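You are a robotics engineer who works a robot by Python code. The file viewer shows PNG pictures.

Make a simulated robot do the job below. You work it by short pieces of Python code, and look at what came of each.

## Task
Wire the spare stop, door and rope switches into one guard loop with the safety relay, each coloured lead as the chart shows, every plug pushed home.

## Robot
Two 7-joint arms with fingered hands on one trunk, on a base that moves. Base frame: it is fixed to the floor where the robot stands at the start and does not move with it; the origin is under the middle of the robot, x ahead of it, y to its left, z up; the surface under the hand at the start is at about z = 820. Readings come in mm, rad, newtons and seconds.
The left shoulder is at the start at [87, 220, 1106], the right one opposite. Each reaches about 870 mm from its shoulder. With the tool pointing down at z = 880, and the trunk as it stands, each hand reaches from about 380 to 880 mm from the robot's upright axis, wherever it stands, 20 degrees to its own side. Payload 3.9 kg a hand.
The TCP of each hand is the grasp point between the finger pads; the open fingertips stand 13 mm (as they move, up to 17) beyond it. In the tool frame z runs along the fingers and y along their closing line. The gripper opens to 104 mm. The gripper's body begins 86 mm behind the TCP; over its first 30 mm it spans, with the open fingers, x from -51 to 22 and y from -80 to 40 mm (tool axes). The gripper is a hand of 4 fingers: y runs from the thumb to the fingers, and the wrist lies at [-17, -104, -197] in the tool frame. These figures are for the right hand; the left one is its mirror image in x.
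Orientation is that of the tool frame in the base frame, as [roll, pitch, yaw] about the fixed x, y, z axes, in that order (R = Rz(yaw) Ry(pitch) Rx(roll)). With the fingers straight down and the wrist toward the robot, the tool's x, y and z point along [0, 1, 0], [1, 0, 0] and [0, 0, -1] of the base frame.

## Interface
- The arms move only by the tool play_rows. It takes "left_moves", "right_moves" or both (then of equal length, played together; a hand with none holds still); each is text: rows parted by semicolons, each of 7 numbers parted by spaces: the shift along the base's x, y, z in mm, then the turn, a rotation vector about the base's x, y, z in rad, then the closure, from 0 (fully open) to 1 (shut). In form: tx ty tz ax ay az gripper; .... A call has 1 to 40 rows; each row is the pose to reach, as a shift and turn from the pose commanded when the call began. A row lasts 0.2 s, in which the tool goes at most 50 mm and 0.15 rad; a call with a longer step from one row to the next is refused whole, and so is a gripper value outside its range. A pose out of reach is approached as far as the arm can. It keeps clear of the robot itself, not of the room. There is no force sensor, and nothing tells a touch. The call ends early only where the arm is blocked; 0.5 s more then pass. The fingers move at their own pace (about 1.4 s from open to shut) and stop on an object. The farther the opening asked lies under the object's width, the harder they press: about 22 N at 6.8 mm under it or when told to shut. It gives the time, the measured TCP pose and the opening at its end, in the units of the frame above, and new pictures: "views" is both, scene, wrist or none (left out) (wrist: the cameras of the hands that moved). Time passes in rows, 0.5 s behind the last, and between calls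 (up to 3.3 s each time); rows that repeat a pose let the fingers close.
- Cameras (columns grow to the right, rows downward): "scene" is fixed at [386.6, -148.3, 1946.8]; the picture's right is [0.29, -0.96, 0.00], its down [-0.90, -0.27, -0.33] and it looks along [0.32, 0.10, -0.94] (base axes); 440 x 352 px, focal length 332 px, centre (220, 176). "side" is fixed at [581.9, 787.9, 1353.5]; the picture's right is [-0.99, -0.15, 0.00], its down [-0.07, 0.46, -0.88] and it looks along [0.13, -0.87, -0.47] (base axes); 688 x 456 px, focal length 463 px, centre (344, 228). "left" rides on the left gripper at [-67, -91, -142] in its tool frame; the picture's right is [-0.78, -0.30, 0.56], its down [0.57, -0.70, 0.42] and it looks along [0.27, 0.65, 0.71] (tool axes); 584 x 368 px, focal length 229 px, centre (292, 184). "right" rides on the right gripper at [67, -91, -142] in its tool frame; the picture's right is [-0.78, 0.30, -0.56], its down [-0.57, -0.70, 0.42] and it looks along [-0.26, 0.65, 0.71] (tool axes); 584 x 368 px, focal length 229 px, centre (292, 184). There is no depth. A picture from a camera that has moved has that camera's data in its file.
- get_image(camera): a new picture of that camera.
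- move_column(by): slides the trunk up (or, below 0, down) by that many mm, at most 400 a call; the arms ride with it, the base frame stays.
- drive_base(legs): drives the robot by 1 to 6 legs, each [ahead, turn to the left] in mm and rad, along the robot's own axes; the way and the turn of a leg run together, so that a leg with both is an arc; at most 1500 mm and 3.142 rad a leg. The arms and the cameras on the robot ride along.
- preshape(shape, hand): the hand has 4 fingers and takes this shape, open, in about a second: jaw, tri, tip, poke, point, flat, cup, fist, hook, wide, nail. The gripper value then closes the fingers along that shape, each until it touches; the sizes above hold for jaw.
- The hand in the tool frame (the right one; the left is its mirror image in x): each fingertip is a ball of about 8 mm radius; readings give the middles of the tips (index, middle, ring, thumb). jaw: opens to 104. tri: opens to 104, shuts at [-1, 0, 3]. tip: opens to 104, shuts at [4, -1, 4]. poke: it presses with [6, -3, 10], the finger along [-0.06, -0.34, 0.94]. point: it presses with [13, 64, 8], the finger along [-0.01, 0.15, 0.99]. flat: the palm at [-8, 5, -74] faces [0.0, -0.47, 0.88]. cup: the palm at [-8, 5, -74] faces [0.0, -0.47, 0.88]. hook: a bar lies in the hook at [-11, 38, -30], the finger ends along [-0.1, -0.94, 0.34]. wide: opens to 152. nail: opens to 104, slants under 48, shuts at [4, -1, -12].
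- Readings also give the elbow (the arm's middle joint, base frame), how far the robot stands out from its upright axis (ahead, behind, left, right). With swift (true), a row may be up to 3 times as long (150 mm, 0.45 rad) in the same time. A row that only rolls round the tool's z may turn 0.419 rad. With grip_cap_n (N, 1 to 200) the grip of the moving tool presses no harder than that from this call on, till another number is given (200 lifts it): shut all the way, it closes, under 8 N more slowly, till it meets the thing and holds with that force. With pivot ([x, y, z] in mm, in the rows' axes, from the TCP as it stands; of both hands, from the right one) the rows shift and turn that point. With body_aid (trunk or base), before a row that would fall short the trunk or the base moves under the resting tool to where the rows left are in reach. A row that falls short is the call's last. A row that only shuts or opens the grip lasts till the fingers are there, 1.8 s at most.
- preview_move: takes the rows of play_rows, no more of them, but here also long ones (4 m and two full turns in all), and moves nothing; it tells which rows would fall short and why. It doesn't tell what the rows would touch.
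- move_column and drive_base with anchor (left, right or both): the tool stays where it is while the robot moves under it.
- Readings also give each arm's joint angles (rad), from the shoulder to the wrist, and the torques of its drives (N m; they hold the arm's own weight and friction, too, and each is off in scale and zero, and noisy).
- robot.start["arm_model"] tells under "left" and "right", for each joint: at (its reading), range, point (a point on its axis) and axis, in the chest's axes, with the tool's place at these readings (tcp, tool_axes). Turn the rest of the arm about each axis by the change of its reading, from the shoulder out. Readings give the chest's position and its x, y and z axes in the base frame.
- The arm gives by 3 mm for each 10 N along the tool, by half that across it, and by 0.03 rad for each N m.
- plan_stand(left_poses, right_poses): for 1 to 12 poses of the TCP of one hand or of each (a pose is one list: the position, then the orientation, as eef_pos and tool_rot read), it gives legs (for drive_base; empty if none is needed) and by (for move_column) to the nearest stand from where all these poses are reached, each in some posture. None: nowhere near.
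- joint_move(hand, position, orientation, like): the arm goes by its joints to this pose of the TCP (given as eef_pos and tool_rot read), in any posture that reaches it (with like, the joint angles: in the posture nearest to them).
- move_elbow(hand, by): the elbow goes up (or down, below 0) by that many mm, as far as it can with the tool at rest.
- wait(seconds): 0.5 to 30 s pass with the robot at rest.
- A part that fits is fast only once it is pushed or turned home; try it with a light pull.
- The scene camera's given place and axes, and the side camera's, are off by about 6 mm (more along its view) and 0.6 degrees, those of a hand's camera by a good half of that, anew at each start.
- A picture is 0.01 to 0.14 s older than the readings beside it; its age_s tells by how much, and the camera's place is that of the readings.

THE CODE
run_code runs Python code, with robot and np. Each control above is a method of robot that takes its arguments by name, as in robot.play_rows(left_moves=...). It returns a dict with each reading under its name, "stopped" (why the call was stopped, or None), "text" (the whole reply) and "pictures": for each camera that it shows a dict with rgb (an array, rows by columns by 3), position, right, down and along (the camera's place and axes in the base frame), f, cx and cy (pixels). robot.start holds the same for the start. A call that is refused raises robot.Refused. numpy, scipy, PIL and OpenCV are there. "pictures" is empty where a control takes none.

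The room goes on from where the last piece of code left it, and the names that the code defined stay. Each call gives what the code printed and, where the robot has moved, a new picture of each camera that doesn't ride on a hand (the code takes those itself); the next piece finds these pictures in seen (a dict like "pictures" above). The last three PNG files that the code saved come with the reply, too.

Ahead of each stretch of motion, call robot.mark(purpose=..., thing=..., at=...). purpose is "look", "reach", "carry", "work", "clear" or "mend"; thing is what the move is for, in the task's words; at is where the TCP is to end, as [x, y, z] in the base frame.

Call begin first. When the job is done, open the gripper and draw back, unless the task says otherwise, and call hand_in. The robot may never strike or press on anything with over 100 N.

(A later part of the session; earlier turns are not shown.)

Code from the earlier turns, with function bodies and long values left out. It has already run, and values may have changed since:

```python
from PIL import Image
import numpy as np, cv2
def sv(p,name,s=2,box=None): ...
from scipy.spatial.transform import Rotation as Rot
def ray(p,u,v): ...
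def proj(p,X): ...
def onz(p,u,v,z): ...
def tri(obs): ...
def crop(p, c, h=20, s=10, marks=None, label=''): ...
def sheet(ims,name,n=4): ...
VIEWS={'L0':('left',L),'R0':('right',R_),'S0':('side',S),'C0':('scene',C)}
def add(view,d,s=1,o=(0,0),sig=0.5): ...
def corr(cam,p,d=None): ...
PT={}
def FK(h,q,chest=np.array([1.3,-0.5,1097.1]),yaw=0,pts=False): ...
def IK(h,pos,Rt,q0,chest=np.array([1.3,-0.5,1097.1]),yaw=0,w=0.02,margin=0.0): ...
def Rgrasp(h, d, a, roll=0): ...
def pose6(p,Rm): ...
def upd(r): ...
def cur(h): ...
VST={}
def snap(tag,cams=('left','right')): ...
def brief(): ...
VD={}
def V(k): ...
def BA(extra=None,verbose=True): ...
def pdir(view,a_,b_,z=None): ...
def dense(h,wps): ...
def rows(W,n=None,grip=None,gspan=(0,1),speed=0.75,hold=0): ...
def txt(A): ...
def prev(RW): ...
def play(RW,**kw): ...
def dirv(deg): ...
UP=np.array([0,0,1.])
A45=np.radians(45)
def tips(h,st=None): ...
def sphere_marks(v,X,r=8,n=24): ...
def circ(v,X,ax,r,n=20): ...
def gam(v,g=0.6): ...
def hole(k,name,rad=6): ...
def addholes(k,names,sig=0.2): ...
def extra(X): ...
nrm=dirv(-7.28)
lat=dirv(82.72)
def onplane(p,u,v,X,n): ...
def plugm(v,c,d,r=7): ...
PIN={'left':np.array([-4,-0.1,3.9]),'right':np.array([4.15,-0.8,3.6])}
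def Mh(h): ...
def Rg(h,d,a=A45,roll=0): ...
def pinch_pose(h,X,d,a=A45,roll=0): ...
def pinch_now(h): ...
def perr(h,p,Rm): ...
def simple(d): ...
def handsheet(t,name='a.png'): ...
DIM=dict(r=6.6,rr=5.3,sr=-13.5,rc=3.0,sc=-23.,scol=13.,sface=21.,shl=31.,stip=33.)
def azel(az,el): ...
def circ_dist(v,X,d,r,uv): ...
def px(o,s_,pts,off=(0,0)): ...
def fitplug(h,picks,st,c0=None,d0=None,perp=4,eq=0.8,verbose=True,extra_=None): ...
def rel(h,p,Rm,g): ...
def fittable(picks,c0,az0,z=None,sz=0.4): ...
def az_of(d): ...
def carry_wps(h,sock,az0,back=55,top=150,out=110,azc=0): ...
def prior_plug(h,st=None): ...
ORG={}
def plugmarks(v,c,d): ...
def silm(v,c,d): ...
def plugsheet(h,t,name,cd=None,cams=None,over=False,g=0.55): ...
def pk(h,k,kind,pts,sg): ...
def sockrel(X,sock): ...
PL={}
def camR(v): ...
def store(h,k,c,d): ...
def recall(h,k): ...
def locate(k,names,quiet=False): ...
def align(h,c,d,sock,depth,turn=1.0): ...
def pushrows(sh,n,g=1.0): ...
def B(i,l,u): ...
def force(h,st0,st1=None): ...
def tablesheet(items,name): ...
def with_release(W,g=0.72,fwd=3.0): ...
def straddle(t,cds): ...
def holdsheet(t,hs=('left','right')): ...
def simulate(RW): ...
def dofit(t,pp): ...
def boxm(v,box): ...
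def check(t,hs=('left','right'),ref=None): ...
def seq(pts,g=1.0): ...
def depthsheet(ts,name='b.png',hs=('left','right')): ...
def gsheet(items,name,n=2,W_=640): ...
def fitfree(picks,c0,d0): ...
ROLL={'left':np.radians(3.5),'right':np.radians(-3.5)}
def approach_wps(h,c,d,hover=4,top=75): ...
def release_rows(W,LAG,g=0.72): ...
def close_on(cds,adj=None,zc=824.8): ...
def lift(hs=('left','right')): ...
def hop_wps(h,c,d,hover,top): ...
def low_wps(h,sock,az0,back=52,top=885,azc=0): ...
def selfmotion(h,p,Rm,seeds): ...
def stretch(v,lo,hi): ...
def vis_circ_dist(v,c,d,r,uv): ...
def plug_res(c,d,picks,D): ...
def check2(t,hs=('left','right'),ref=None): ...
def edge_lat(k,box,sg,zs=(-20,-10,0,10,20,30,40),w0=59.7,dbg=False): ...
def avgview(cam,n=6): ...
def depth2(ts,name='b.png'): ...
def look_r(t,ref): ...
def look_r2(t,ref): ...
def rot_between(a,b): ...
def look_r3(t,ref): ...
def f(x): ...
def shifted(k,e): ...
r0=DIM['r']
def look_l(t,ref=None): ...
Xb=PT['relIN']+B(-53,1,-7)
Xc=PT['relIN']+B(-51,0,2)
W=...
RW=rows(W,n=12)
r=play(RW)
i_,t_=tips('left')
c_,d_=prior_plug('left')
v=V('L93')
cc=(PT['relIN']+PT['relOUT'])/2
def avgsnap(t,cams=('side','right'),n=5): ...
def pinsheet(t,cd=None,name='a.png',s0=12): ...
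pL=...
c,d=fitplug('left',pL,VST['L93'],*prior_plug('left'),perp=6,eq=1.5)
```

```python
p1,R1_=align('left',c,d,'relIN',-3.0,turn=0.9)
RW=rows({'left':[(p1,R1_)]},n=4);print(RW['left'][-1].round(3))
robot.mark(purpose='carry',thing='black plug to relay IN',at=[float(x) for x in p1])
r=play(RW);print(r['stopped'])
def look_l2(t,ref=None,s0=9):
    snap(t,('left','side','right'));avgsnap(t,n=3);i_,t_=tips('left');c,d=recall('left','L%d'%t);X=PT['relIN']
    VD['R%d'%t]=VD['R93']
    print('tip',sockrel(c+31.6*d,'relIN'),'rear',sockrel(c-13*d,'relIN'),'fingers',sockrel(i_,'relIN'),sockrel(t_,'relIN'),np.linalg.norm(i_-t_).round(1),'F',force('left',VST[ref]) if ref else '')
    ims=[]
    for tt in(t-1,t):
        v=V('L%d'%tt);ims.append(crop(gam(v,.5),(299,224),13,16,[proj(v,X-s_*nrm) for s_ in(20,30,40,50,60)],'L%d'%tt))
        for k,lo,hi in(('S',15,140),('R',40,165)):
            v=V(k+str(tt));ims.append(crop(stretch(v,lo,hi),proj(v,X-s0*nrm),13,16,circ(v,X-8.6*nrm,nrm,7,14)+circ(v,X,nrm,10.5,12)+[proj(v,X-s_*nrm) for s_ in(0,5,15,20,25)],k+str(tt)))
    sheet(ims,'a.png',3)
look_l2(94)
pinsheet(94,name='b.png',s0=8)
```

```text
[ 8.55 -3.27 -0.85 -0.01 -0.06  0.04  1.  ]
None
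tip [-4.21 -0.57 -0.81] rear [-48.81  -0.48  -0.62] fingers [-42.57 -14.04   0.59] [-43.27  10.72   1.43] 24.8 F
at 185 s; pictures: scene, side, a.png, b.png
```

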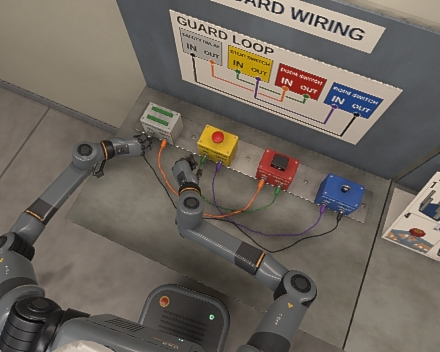

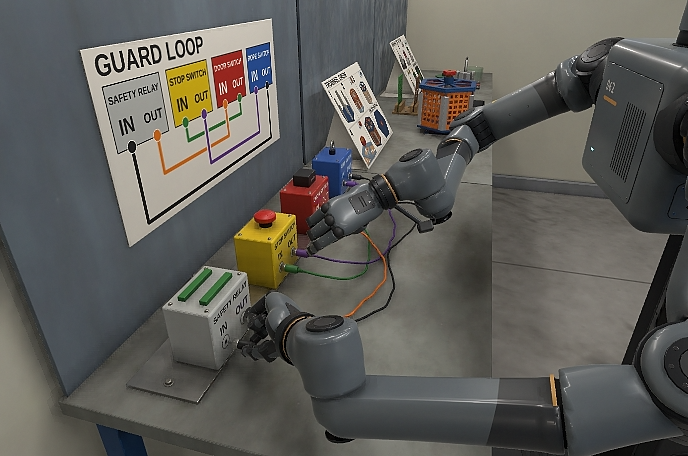

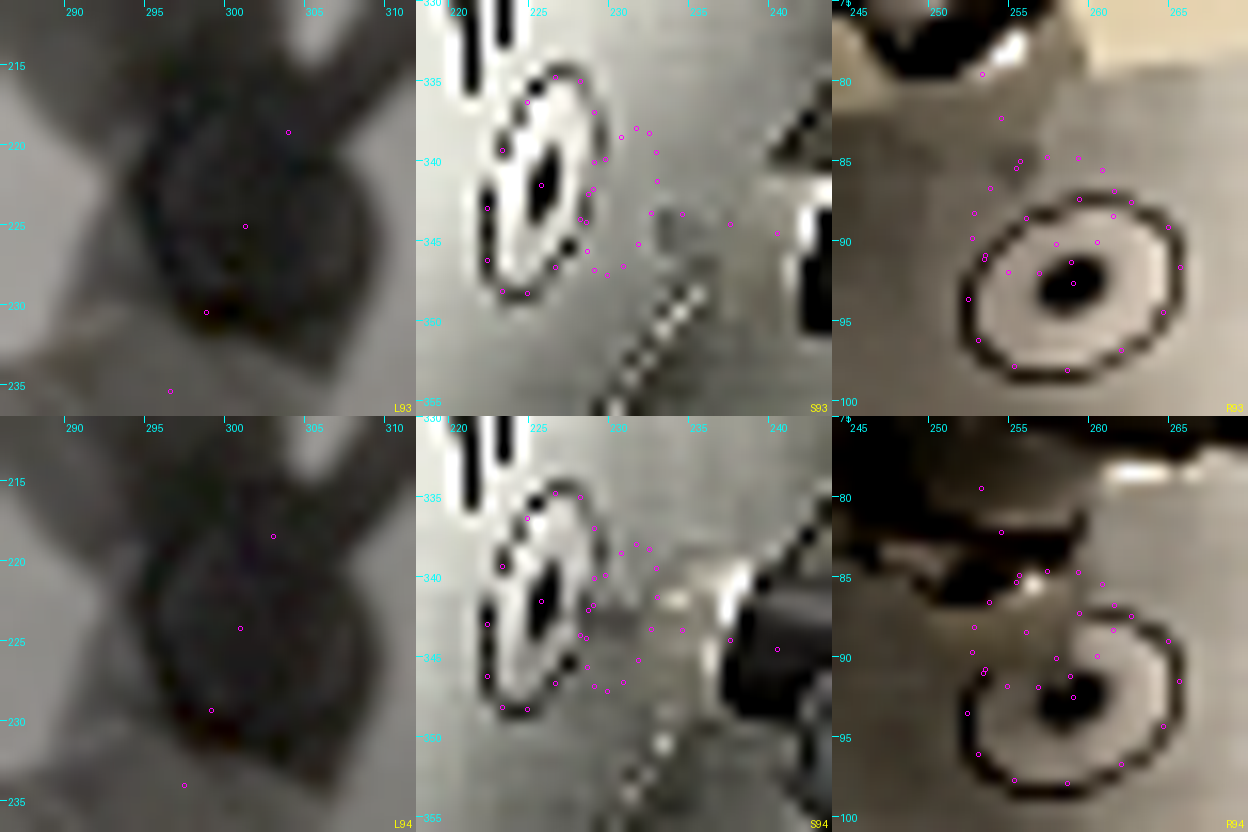

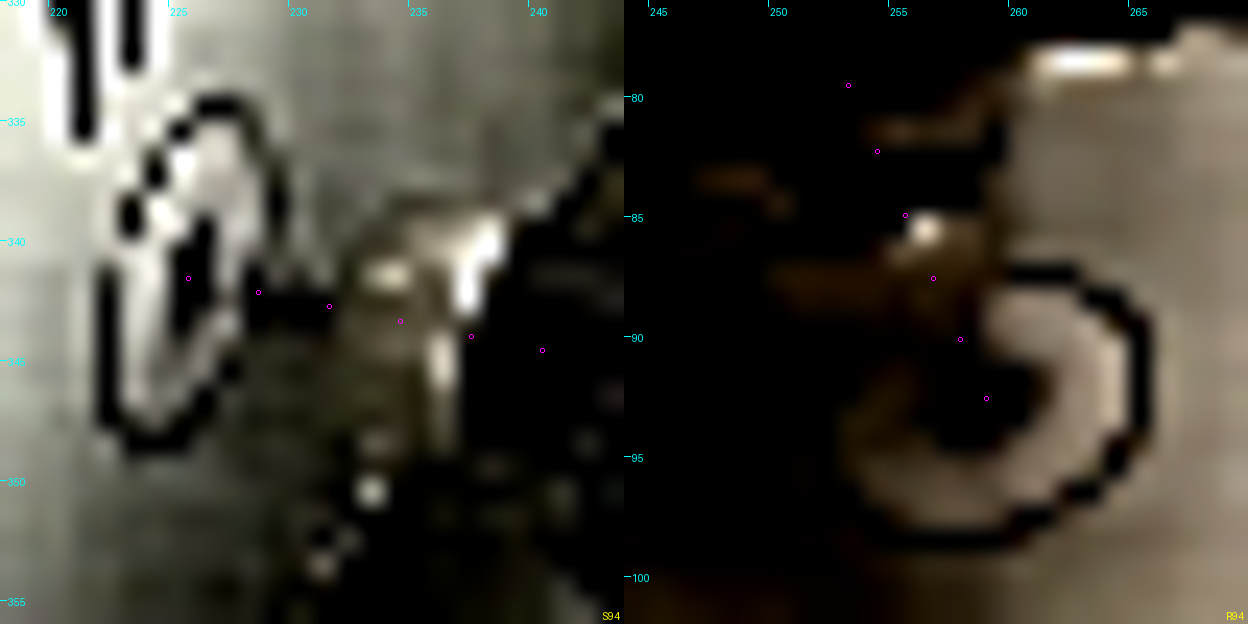

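```python
X=PT['relIN'];c,d=recall('left','L94')
ims=[]
v=V('R94');ims.append(crop(stretch(v,35,125),proj(v,X-8*nrm),10,32,None,'R94'));ORG[('q','R94')]=(tuple(np.round(proj(v,X-8*nrm)).astype(int)-10),32,(0,0))
ims.append(crop(stretch(v,35,125),proj(v,X-8*nrm),10,32,circ(v,c+13*d,d,7,20)+circ(v,c+21*d,d,7,20)+[proj(v,c+31.6*d)],'R94'))
v=V('S94');ims.append(crop(stretch(v,35,125),proj(v,X-12*nrm),10,32,None,'S94'))
ims.append(crop(stretch(v,35,125),proj(v,X-12*nrm),10,32,circ(v,c+13*d,d,7,20)+circ(v,c+21*d,d,7,20)+[proj(v,c+31.6*d)],'S94'))
sheet(ims,'a.png',2)
for k in('R94','S94'):
    v=V(k);u=proj(v,X);print(k,[(proj(v,X+e)-u).round(2) for e in(nrm,lat,UP)])
```

```text
R94 [array([0.21, 0.49]), array([ 0.05, -0.51]), array([ 0.63, -0.09])]
S94 [array([-0.58, -0.12]), array([-0.32,  0.43]), array([-0.08, -0.5 ])]
at 185 s; pictures: a.png
```

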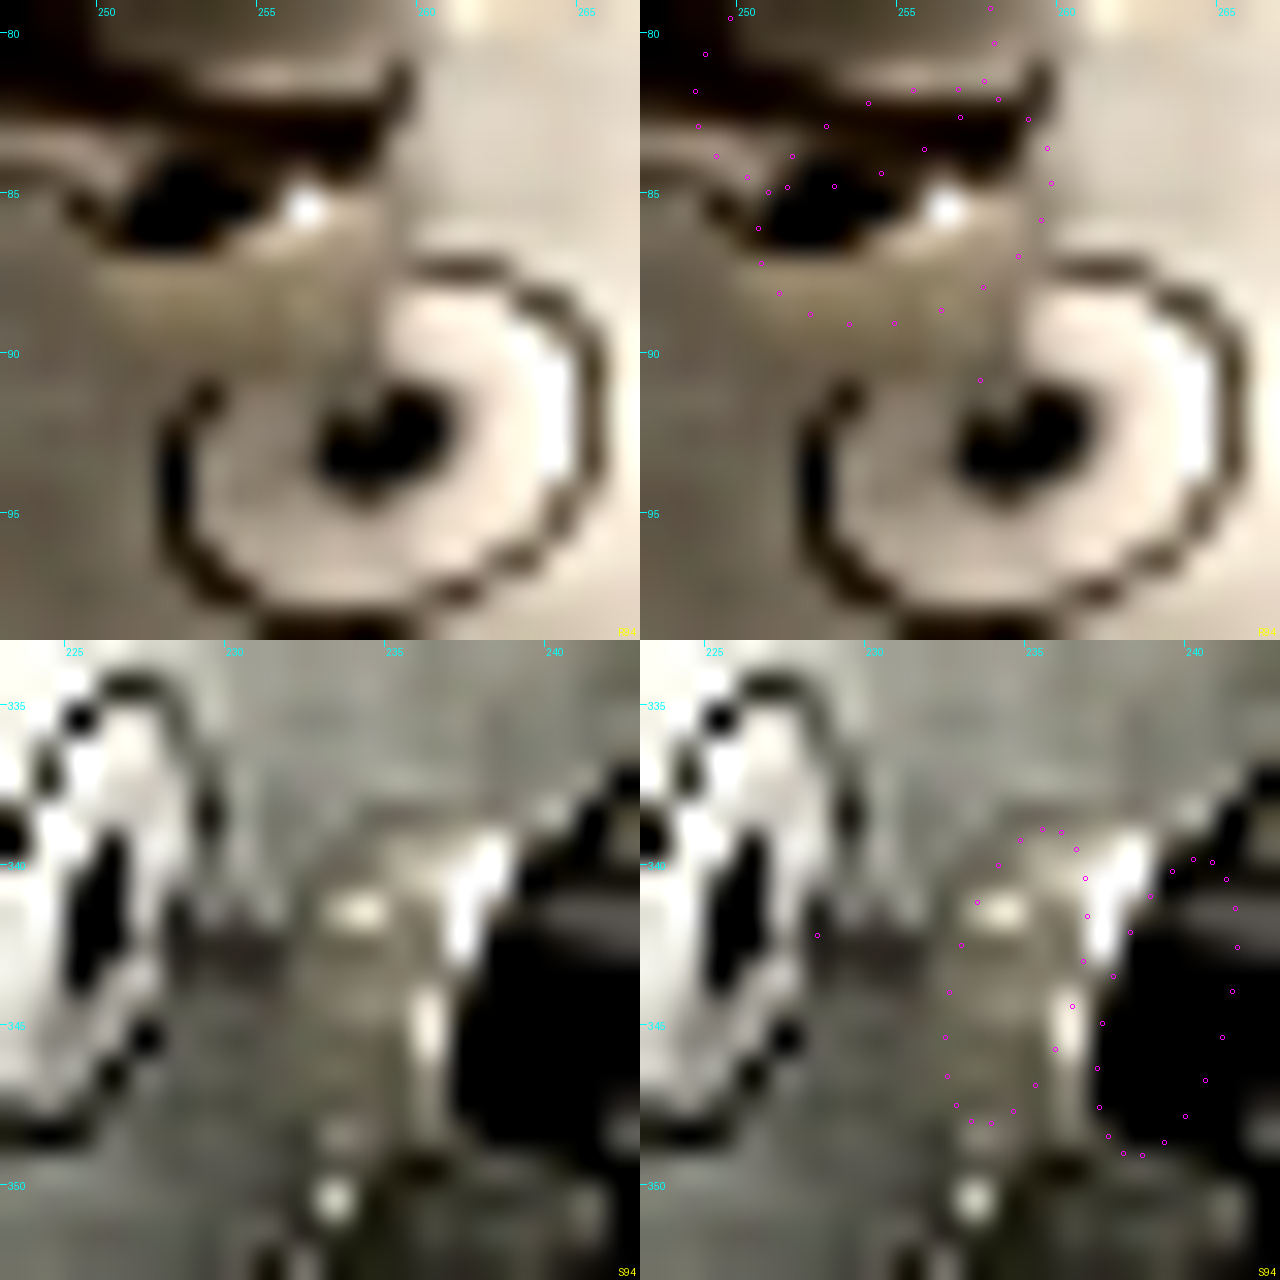

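```python
robot.mark(purpose='work',thing='black plug: enter relay IN',at=[float(x) for x in cur('left')[0]+B(7,1.5,0.8)])
r=play({'left':seq([(0.5,1.4,0.7),(2.5,1.5,0.8),(5,1.5,0.8),(7,1.5,0.7)])});print(r['stopped'])
look_l2(95,'L94')
```

```text
None
tip [ 1.54 -0.73  0.15] rear [-43.06  -0.63   0.33] fingers [-36.95 -13.42   1.6 ] [-37.18  10.68   1.95] 24.1 F [2.1 0.4 1. ]
at 186 s; pictures: scene, side, a.png
```

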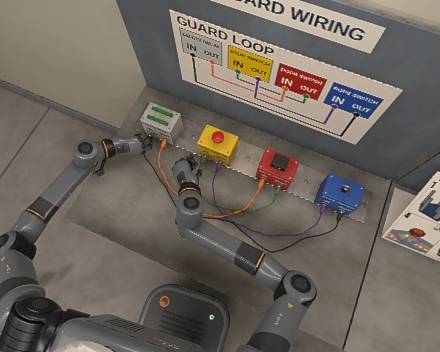

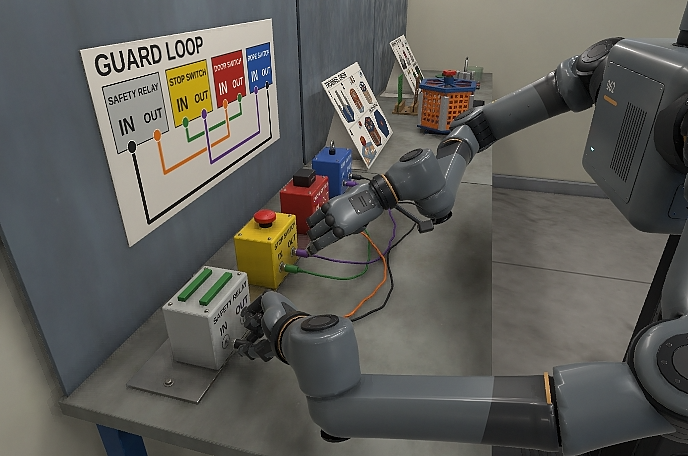

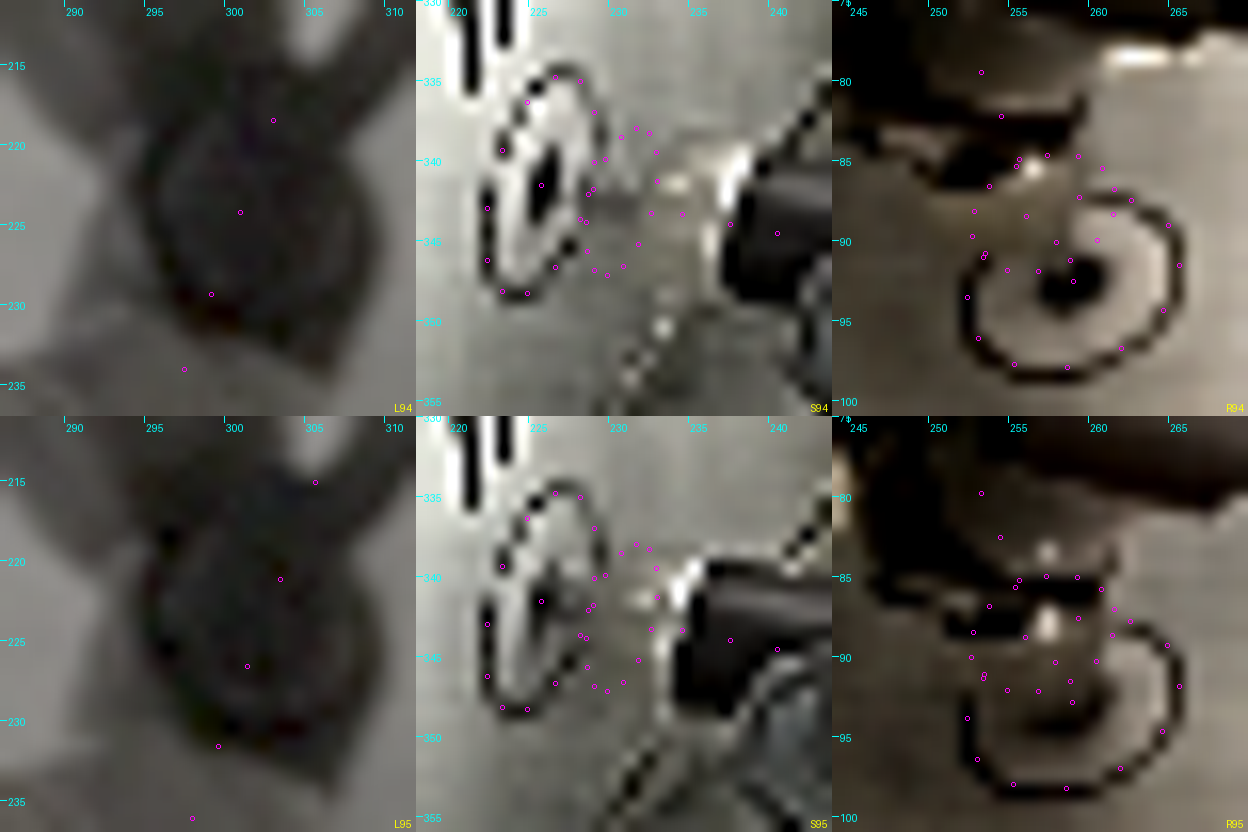

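```python
X=PT['relIN'];locate('R95',['relIN'],quiet=True) if False else None
ims=[]
v=V('R95');ims.append(crop(stretch(v,20,110),proj(v,X-6*nrm),10,32,None,'R95'));ORG[('q','R95')]=(tuple(np.round(proj(v,X-6*nrm)).astype(int)-10),32,(0,0))
v=V('S95');ims.append(crop(stretch(v,25,115),proj(v,X-9*nrm),10,32,None,'S95'));ORG[('q','S95')]=(tuple(np.round(proj(v,X-9*nrm)).astype(int)-10),32,(640,0))
Y=PT['relOUT'];v=V('R95');ims.append(crop(gam(v,.8),proj(v,Y-8*nrm),10,32,circ(v,Y-8.6*nrm,nrm,7,20)+circ(v,Y,nrm,10.5,20),'R95 orange'))
v=V('L95');cc=(PT['relIN']+PT['relOUT'])/2
ims.append(crop(stretch(v,30,130),proj(v,cc+B(0,60,-16)),20,16,[proj(v,cc+B(0,60,z)) for z in np.arange(-32,20,4)],'edge'))
sheet(ims,'a.png',2)
```

```text
at 186 s; pictures: a.png
```

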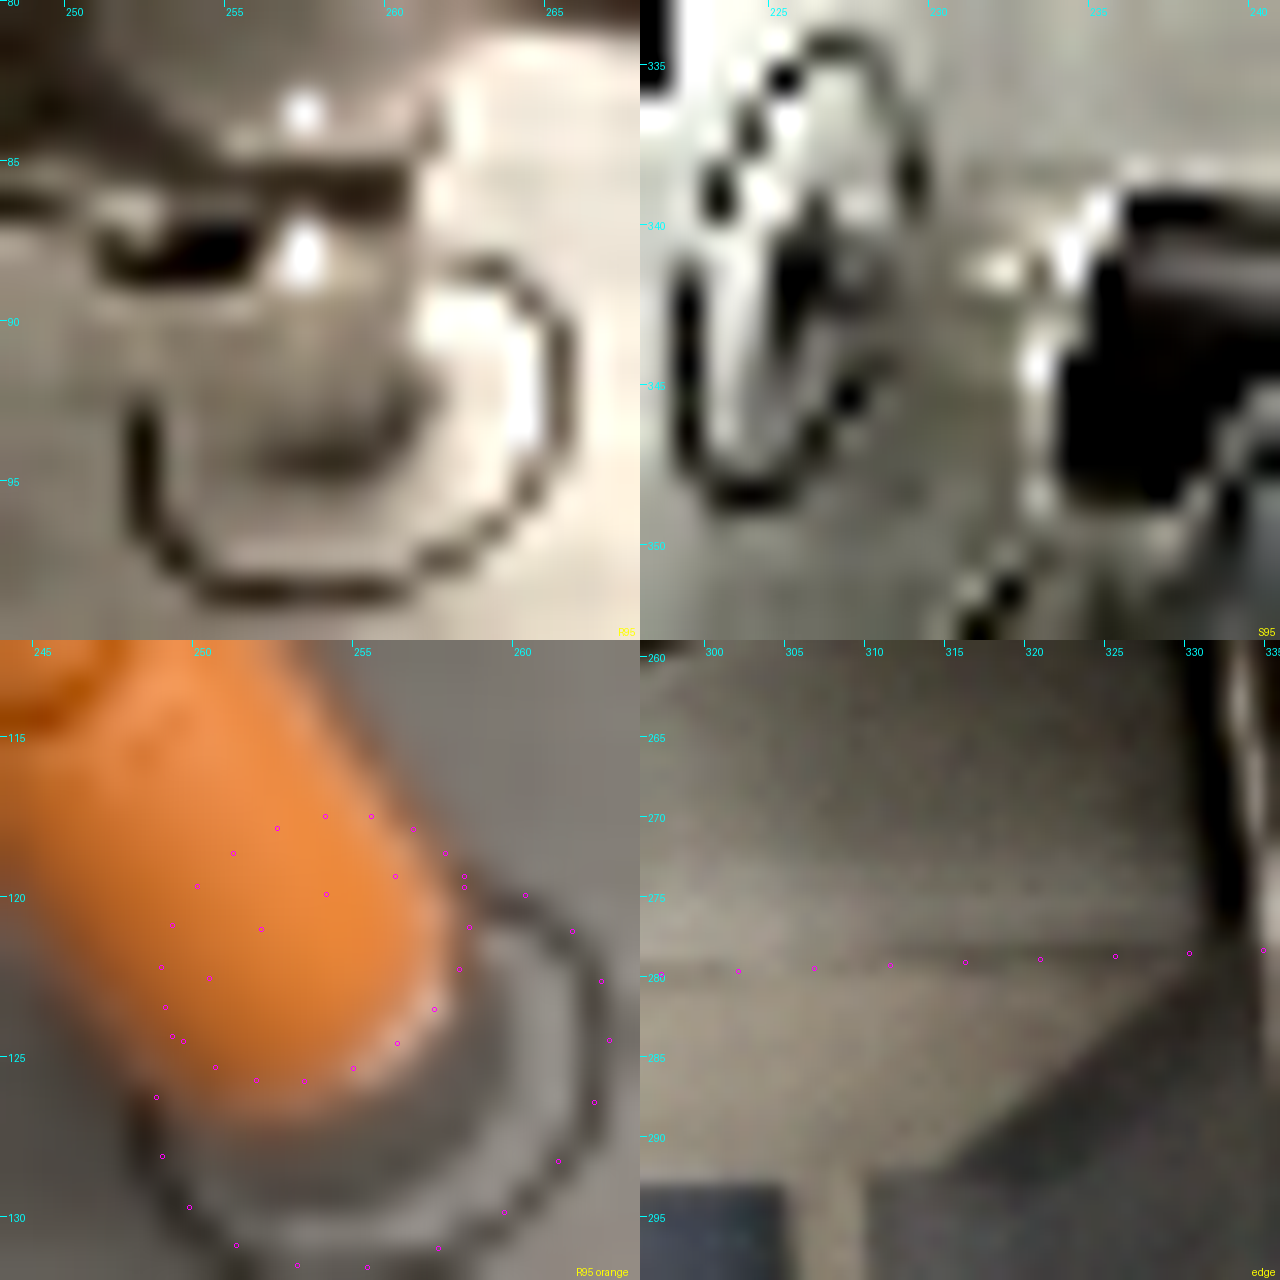

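```python
robot.mark(purpose='work',thing='black plug: push home in relay IN',at=[float(x) for x in cur('left')[0]+4*nrm])
r=play({'left':seq([(1.5,0.3,-0.1),(3,0.5,-0.3),(4.5,0.6,-0.5),(6,0.6,-0.6)])});print(r['stopped'])
look_l2(96,'L94')
```

```text
None
tip [ 7.59  1.15 -0.59] rear [-37.01   1.25  -0.46] fingers [-28.25  -6.84  -0.34] [-28.12   7.54   3.33] 14.8 F [-1.1 -0.   1. ]
at 187 s; pictures: scene, side, a.png
```

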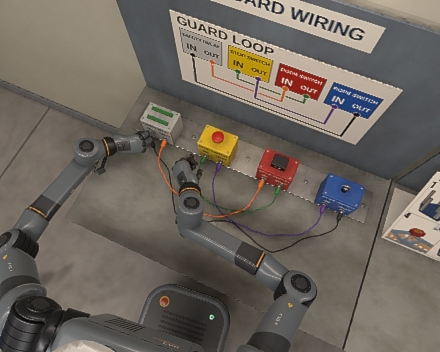

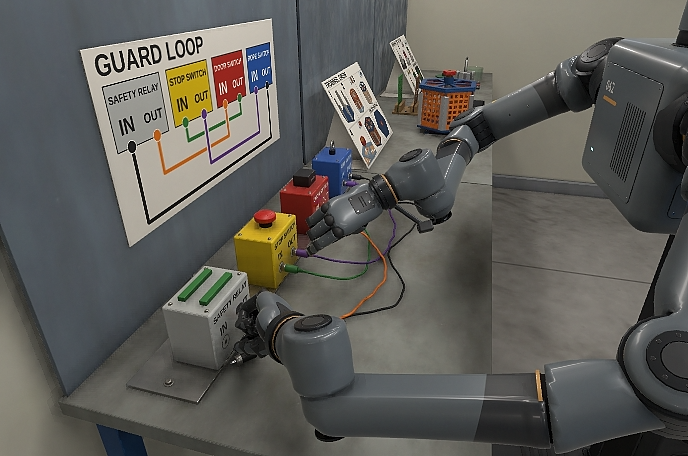

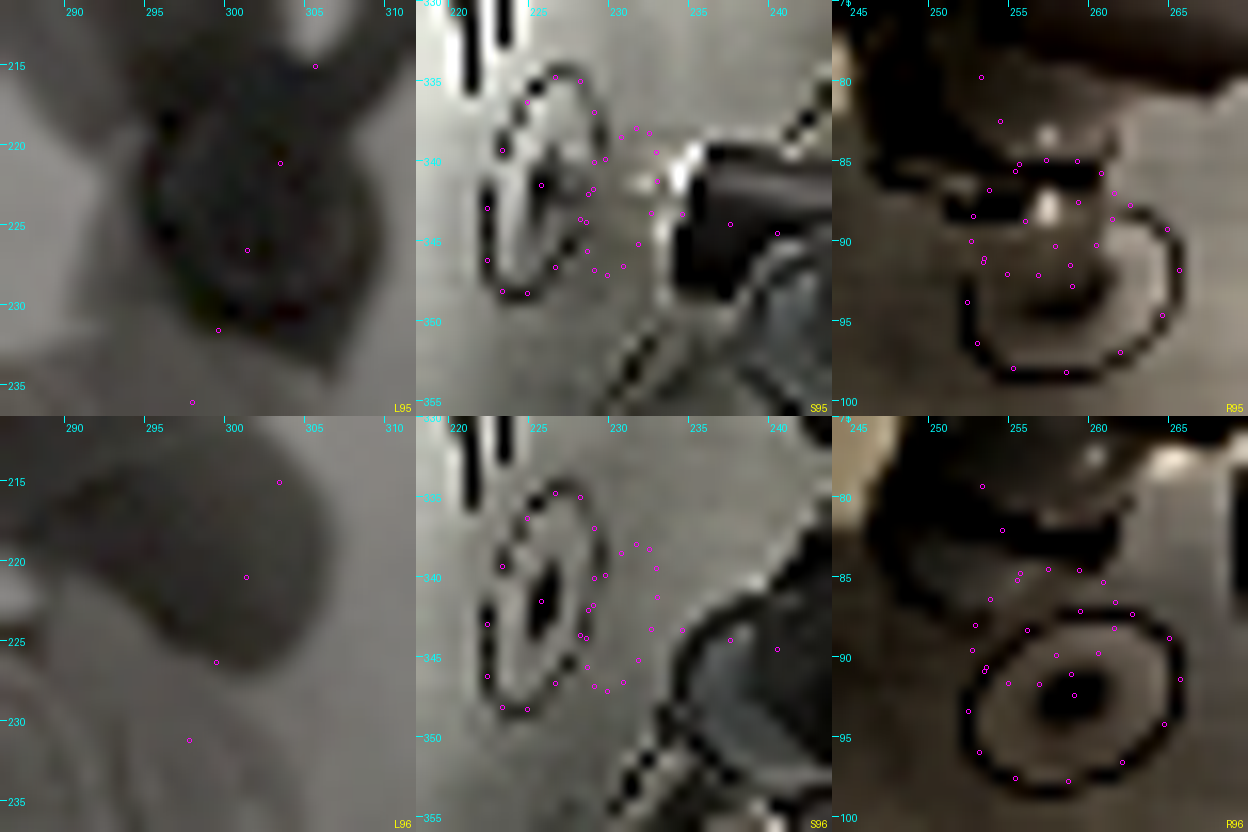

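```python
ims=[crop(gam(V('L96'),.65),(335,240),53,6,None,'L96'),crop(gam(V('S96'),.7),(243,362),20,16,None,'S96'),crop(gam(V('R96'),.7),(232,85),20,16,None,'R96')]
c_=Image.new('RGB',(640,640));c_.paste(ims[0],(0,0));ims[0]=c_
ORG[('l','L96')]=((335-53,240-53),6,(0,0));ORG[('l','S96')]=((223,342),16,(640,0));ORG[('l','R96')]=((212,65),16,(0,640))
sheet(ims,'a.png',2)
# earlier left-hand pushes: how far the plug went for how much commanded travel
for k in('L12','L13','L14','L15','L16','L23','L24','L25','L26','L27'):
    if k in VST:
        st=VST[k];i_,t_=tips('left',st);s='stopOUT' if int(k[1:])<20 else 'stopIN'
        print(k,sockrel(i_,s),sockrel(t_,s),np.linalg.norm(i_-t_).round(1))
```

```text
L12 [-59.89 -12.37   3.01] [-57.    11.92   4.66] 24.5
L13 [-42.02 -14.24   3.36] [-40.48  10.18   4.89] 24.5
L14 [-35.64 -11.85   3.07] [-35.13  12.8    4.87] 24.7
L15 [-33.84 -10.95   3.28] [-31.89  12.29   5.72] 23.4
L16 [-29.31 -11.87   4.47] [-27.68  11.59   6.44] 23.6
L23 [-57.22  -8.66   3.38] [-55.43  16.64   5.87] 25.5
L24 [-38.81 -12.46  -0.56] [-38.58  12.9    2.02] 25.5
L25 [-33.69 -14.12   4.64] [-34.6   10.71   6.29] 24.9
L26 [-25.46 -11.7    2.99] [-26.37  12.14   5.88] 24.0
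L27 [-28.37 -10.37   2.78] [-27.56  14.06   7.58] 24.9
at 187 s; pictures: a.png
```

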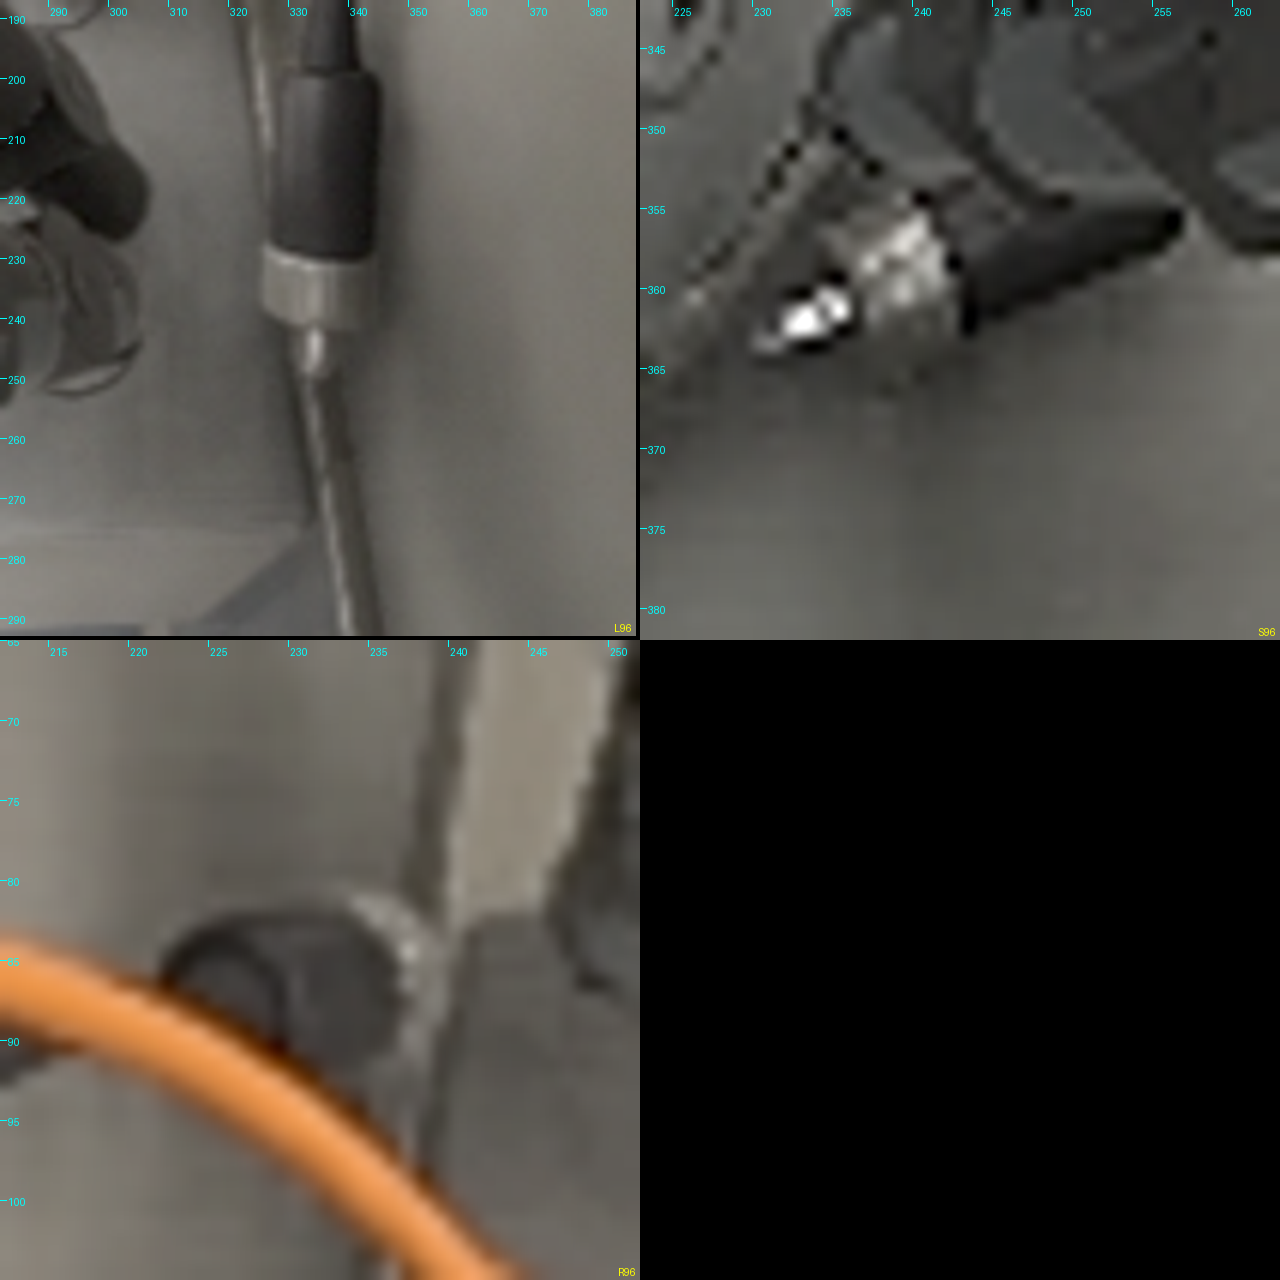

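```python
pl=[pk('l','L96','sil',[(276,110),(272,170),(267,230),(383,105),(380,170),(376,245)],0.5),pk('l','L96','col',[(295,255),(330,262),(360,261)],0.6),pk('l','L96','stip',[(314,380)],0.8),pk('l','L96',-13,[(330,72)],1.0),
    pk('l','S96','sil',[(985,328),(1060,295),(1150,252)],0.5),pk('l','S96','col',[(945,255),(963,305)],0.6),pk('l','S96','stip',[(750,348)],0.8),pk('l','R96','sil',[(260,908),(330,908)],0.5)]
DIM['r']=6.9;cbl,dbl=fittable(pl,PT['relIN']+B(-32,-11,-32),41,z=827.8,sz=0.8);DIM['r']=r0;print(sockrel(cbl,'relIN'),sockrel(cbl+31.6*dbl,'relIN'))
# clearance of the index finger to the orange plug and cord
oc=[(i,-59.7,0,7.3) for i in np.arange(-34.6,0,1.)]+[(-34.6-u,-59.7,0,5.3-.3*u) for u in np.arange(0,9.6,1.)]+[(-44-u,-59.7-.004*u*u,-.009*u*u,2.2) for u in np.arange(0,50,1.)]
oc=np.array(oc)
def clr(pin,phi,half=21):
    ph=np.radians(phi);d=np.array([np.cos(ph),np.sin(ph),0]);r_=np.array([np.sin(ph),-np.cos(ph),0])
    bs=np.arange(0,61,2.);out=np.interp(bs,[0,15,30,60],[half,half+6.5,half+7,24])
    Pp=np.array(pin)+out[:,None]*r_-bs[:,None]*d+bs[:,None]*UP
    return (np.linalg.norm(Pp[:,None]-oc[None,:,:3],axis=2)-oc[:,3]).min()-9.5
c3=sockrel(cbl,'relIN');ph0=az_of(dbl)+7.28;d3=np.array([np.cos(np.radians(ph0)),np.sin(np.radians(ph0)),0]);l3=np.array([-d3[1],d3[0],0])
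print('last time',clr([-41,-2.4,-25.5],43.8),clr([-39.4,-4.5,-30],46,14.3))
for phi in(20,30,40,48):
    for s_ in(6,0,-4):
        need=(15.3+2)/np.cos(np.radians(ph0-phi));ph=np.radians(phi);r_=np.array([np.sin(ph),-np.cos(ph),0])
        idx=c3+s_*d3-17.3*l3;idx[2]=-27;pin=idx-21*r_
        print(phi,s_,pin.round(1),round(clr(pin,phi),1))
```

```text
c [813.67 260.14 827.82] az 43.2 cost 6.7 [ 0.3  0.9  1.7  0.6  0.7  0.6 -0.6 -0.1  0.3  0.5 -0.7  0.1 -2.1  0.8  0.8  0.5 -0.5 -0.8 -0.2 -0.  -0.6 -2.4  0. ]
[-29.19 -11.87 -31.57] [ -9.07  12.51 -31.57]
last time 2.226806415847463 3.434827117609295
20 6 [-19.2   1.5 -27. ] 8.2
20 0 [-23.   -3.1 -27. ] 4.6
20 -4 [-25.6  -6.2 -27. ] 2.5
30 6 [-22.5  -0.1 -27. ] 3.5
30 0 [-26.3  -4.7 -27. ] -0.3
30 -4 [-28.9  -7.8 -27. ] -2.3
40 6 [-25.5  -2.2 -27. ] -0.6
40 0 [-29.3  -6.8 -27. ] -4.5
40 -4 [-31.9  -9.9 -27. ] -7.0
48 6 [-27.6  -4.2 -27. ] -3.0
48 0 [-31.5  -8.8 -27. ] -6.9
48 -4 [-34.  -11.9 -27. ] -9.4
at 187 s; pictures: none, as the robot has not moved
```

```python
def by_index(idx,phi,roll=1.0):
    ph=np.radians(phi);r_=np.array([np.sin(ph),-np.cos(ph),0]);pin=np.array(idx)-21*r_
    return pinch_pose('left',PT['relIN']+B(*pin),dirv(phi-7.28),roll=ROLL['left']*roll)
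i0=c3-17.8*l3-1.0*d3;i0[2]=-26.8
wps=[by_index(i0+[-3,1,19],14,.6),by_index(i0+[-0.5,0,6],19),by_index(i0+2*l3,21),by_index(i0+15*l3-1*d3,33),by_index(i0+29*l3-3*d3,47)]
W={'left':wps};RW=rows(W,n=18,grip=0.755,gspan=(0,0.1));prev(RW)
p0,R0=cur('left');cl=[]
for a in RW['left']:
    Rm=Rot.from_rotvec(a[3:6]).as_matrix()@R0;pn=sockrel(p0+a[:3]+Rm@PIN['left'],'relIN');dd=Rm@Mh('left')@np.array([np.cos(A45),0,np.sin(A45)]);cl.append((*pn.round(),round(az_of(dd)+7.28),round(clr(pn,az_of(dd)+7.28),1)))
print(np.array(cl))
```

```text
18 rows: every row is in reach
left fingertips at the last pose, as now bent (base frame): [[793.0, 276.0, 831.0], [765.0, 270.0, 878.0], [766.0, 280.0, 896.0], [785.0, 287.0, 835.0]]
[[-28.   -0.    1.    4.   18.3]
 [-27.   -1.    1.    5.   17.8]
 [-27.   -1.    0.    6.   16.8]
 [-26.   -1.   -2.    9.   15. ]
 [-25.   -2.   -5.   12.   12.7]
 [-24.   -3.   -9.   15.   10.2]
 [-23.   -4.  -18.   18.    6.2]
 [-25.   -3.  -27.   21.    4.8]
 [-29.   -1.  -27.   24.    6.1]
 [-33.    0.  -27.   28.    7.6]
 [-37.    2.  -27.   31.    9.2]
 [-41.    3.  -27.   34.   10.7]
 [-45.    4.  -27.   37.   11.3]
 [-48.    5.  -27.   40.   11.9]
 [-52.    6.  -27.   43.   12.4]
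 [-54.    6.  -27.   45.   12.7]
 [-55.    6.  -27.   47.   12.9]
 [-56.    7.  -27.   47.   13. ]]
at 187 s; pictures: scene, side
```

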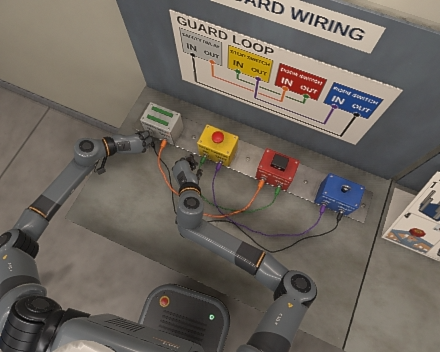

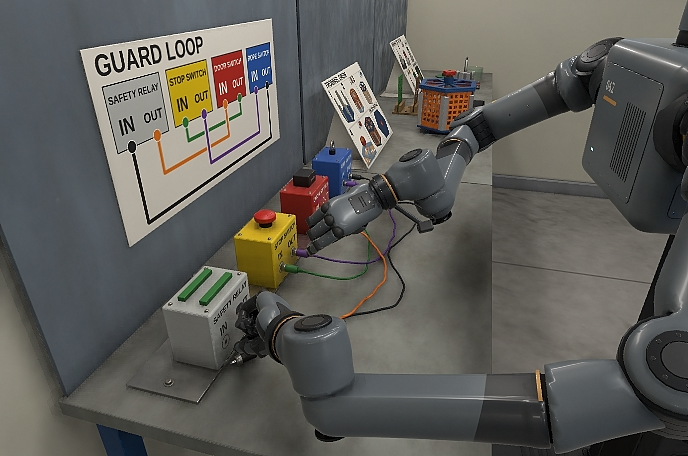

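```python
A=RW['left'];e=np.array(rel('left',*by_index(i0+[0,0,1.2],19.5),0.755));A=np.vstack([A[:7],e,A[7:]])
robot.mark(purpose='mend',thing='fallen black plug: roll it clear and straddle it',at=[float(x) for x in wps[-1][0]])
r=play({'left':A},grip_cap_n=6);print(r['stopped'],perr('left',*wps[-1]))
snap(97,('left','side','right'))
i_,t_=tips('left');print(sockrel(i_,'relIN'),sockrel(t_,'relIN'),sockrel(pinch_now('left'),'relIN'),np.linalg.norm(i_-t_))
cg=cbl+B(*(26.5*l3-2*d3))
gsheet([('l','L97',cg-5*dbl,32,None),('l','S97',cg,26,None),('l','R97',cg,20,None)],'a.png')
```

```text
None (array([-0.88, -1.03,  1.38]), array([-0.4, -1.6, -3.4]))
[-41.67  -7.81 -25.43] [-72.27  20.25 -23.7 ] [-56.47   5.36 -25.42] 41.552978232612915
at 191 s; pictures: scene, side, a.png
```

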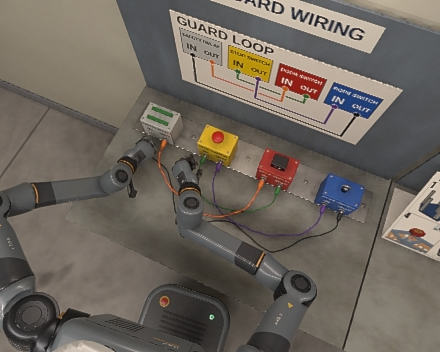

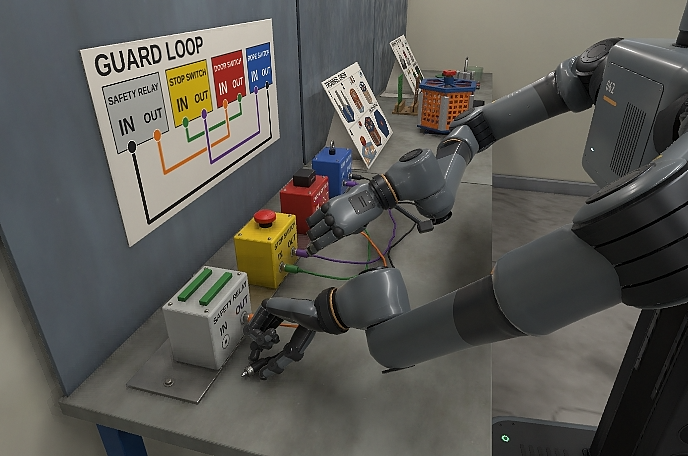

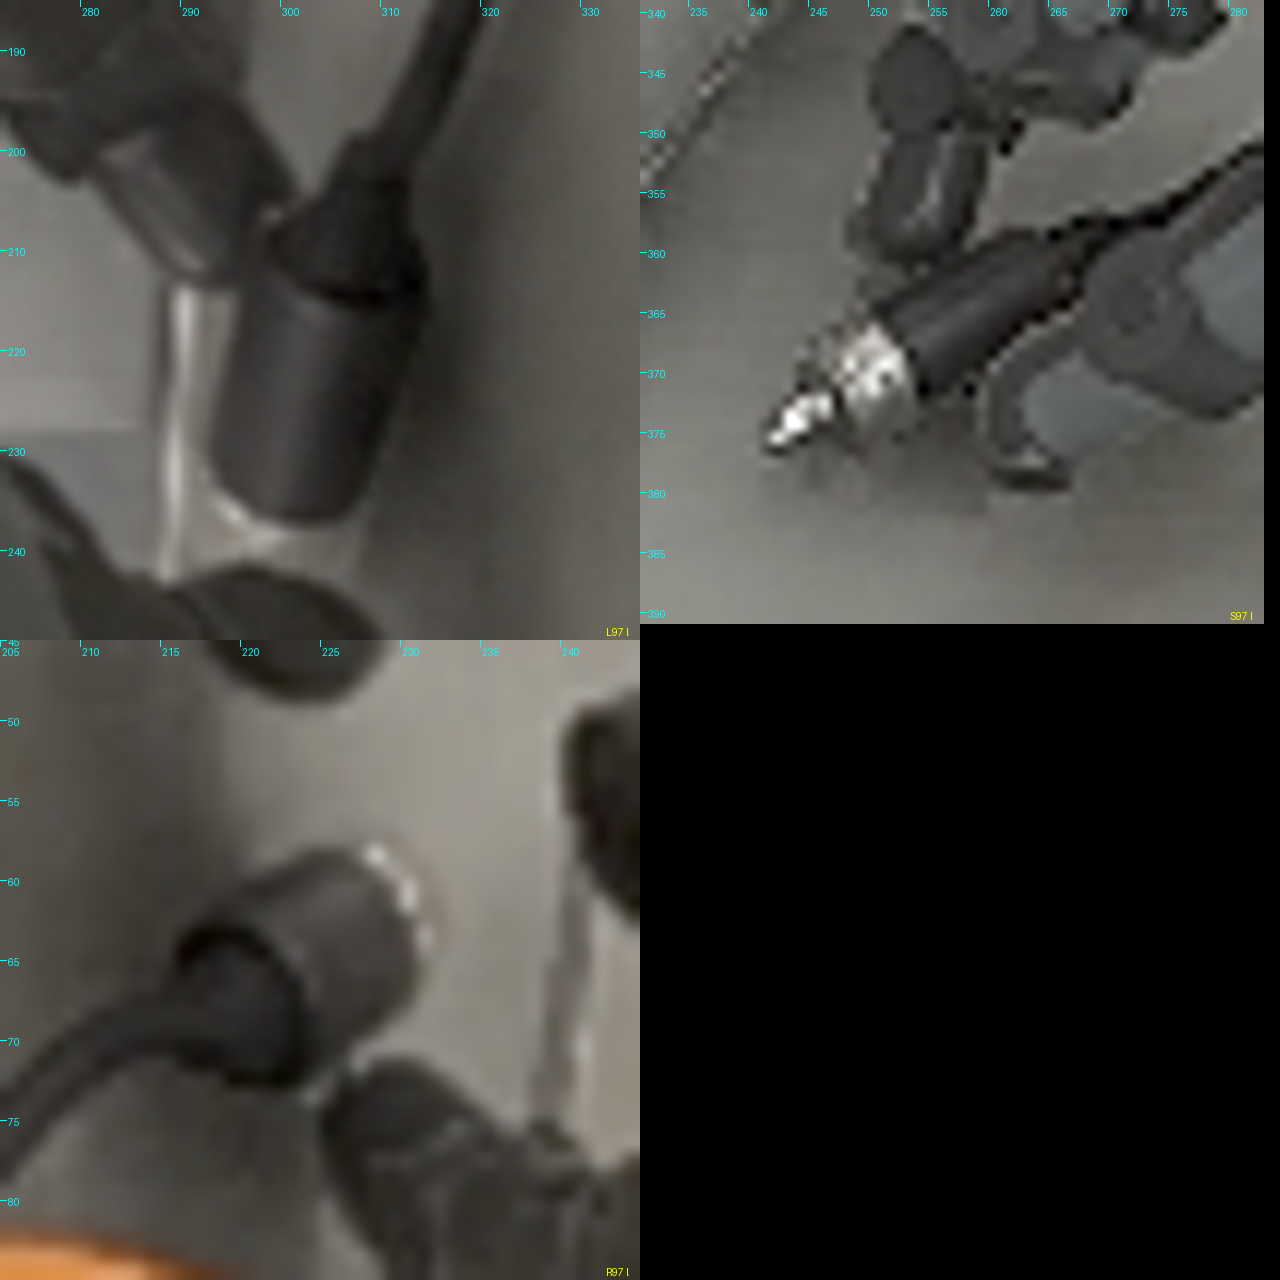

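```python
pl=[pk('l','L97','sil',[(243,280),(226,360),(208,440),(415,350),(390,420),(368,480)],0.5),pk('l','L97','ring',[(275,245),(315,285),(370,298),(410,280)],0.6),pk('l','L97','col',[(240,495),(290,522)],0.6),
    pk('l','S97','sil',[(890,290),(950,255),(1000,230),(940,395),(990,355),(1040,315)],0.5),pk('l','S97','col',[(895,345),(915,385)],0.6),pk('l','S97','stip',[(765,447)],0.8),
    pk('l','R97','sil',[(235,890),(290,860),(335,1055),(380,1025)],0.5),pk('l','R97','col',[(365,865),(405,920)],0.6)]
VD['R97']=VD['R93']
DIM['r']=6.9;cbl,dbl=fittable(pl,cg,50,z=827.8,sz=0.8);DIM['r']=r0;print(sockrel(cbl,'relIN'))
c3=sockrel(cbl-4.5*dbl,'relIN');print(c3,'clearance',clr([c3[0],c3[1],-30],az_of(dbl)+7.28,17.5))
gsheet([('l','L97',cbl-5*dbl,32,(cbl,dbl)),('l','R97',cbl,20,(cbl,dbl))],'a.png')
```

```text
c [792.36 277.67 827.57] az 52.2 cost 8.0 [ 0.9  0.1 -0.5  0.6  0.3  0.   1.6  0.7  0.6  0.2 -0.9  0.2  0.6  0.5 -0.2  0.4 -0.9 -2.2 -0.3 -0.7 -1.1 -0.8 -0.3  0.   0.1 -0.1 -1.6 -2.3 -0.3]
[-52.54   2.83 -31.82]
[-54.83  -1.05 -31.82] clearance 4.514394293856974
at 191 s; pictures: a.png
```

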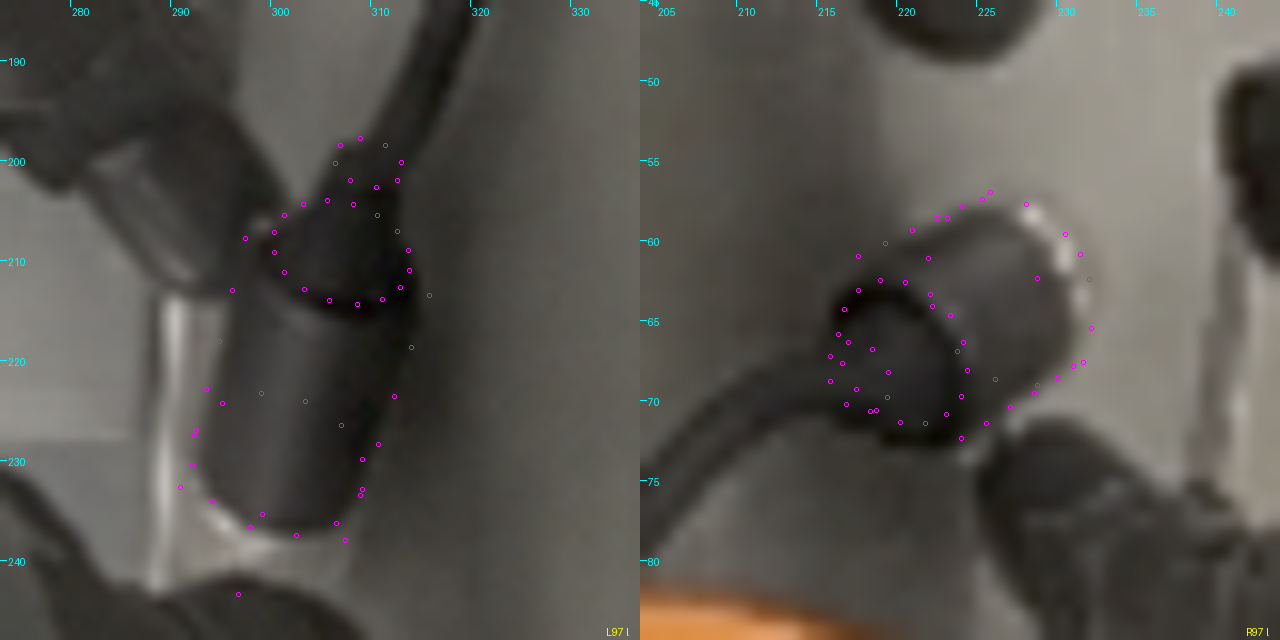

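```python
perp_l=np.cross(UP,dbl);g=cbl-3.0*dbl+0.8*perp_l;rl=np.radians(6.5)
def rw(z,gr,u=1.0):
    gg=g.copy();gg[2]=z;e=np.array(rel('left',*pinch_pose('left',gg,dirv(az_of(dbl)-0.5),roll=rl),gr));e[:2]*=u;e[3:6]*=u;return e
A=np.array([rw(833.5,.755,.45),rw(832,.765,.9),rw(828.5,.78),rw(824.6,.8),rw(824.6,1.0)]);print(A.round(2))
robot.mark(purpose='mend',thing='fallen black plug: pinch',at=[float(x) for x in g])
r=play({'left':A},grip_cap_n=6);print(r['stopped'])
snap(98,('left','side','right'));i_,t_=tips('left');print(sockrel(i_,'relIN'),sockrel(t_,'relIN'),np.linalg.norm(i_-t_),force('left',VST['L97']))
def holdview(t):
    VD['R%d'%t]=VD['R93'];v=V('R%d'%t);i_,t_=tips('left')
    ims=[crop(gam(V('L%d'%t),.5),(299,224),16,20,None,'L%d'%t),crop(gam(v,.6),proj(v,pinch_now('left')),20,16,[proj(v,i_),proj(v,t_)],'R%d'%t)]
    sheet(ims,'a.png',2)
holdview(98)
```

```text
[[ 0.55 -2.33 -0.43  0.02  0.02  0.1   0.76]
 [ 1.1  -4.67 -1.93  0.03  0.04  0.19  0.76]
 [ 1.22 -5.19 -5.43  0.04  0.04  0.21  0.78]
 [ 1.22 -5.19 -9.33  0.04  0.04  0.21  0.8 ]
 [ 1.22 -5.19 -9.33  0.04  0.04  0.21  1.  ]]
None
[-39.8   -7.55 -30.77] [-61.95   7.45 -25.18] 27.330203072791083 [ -1.    1.2 -11.3]
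at 194 s; pictures: scene, side, a.png
```

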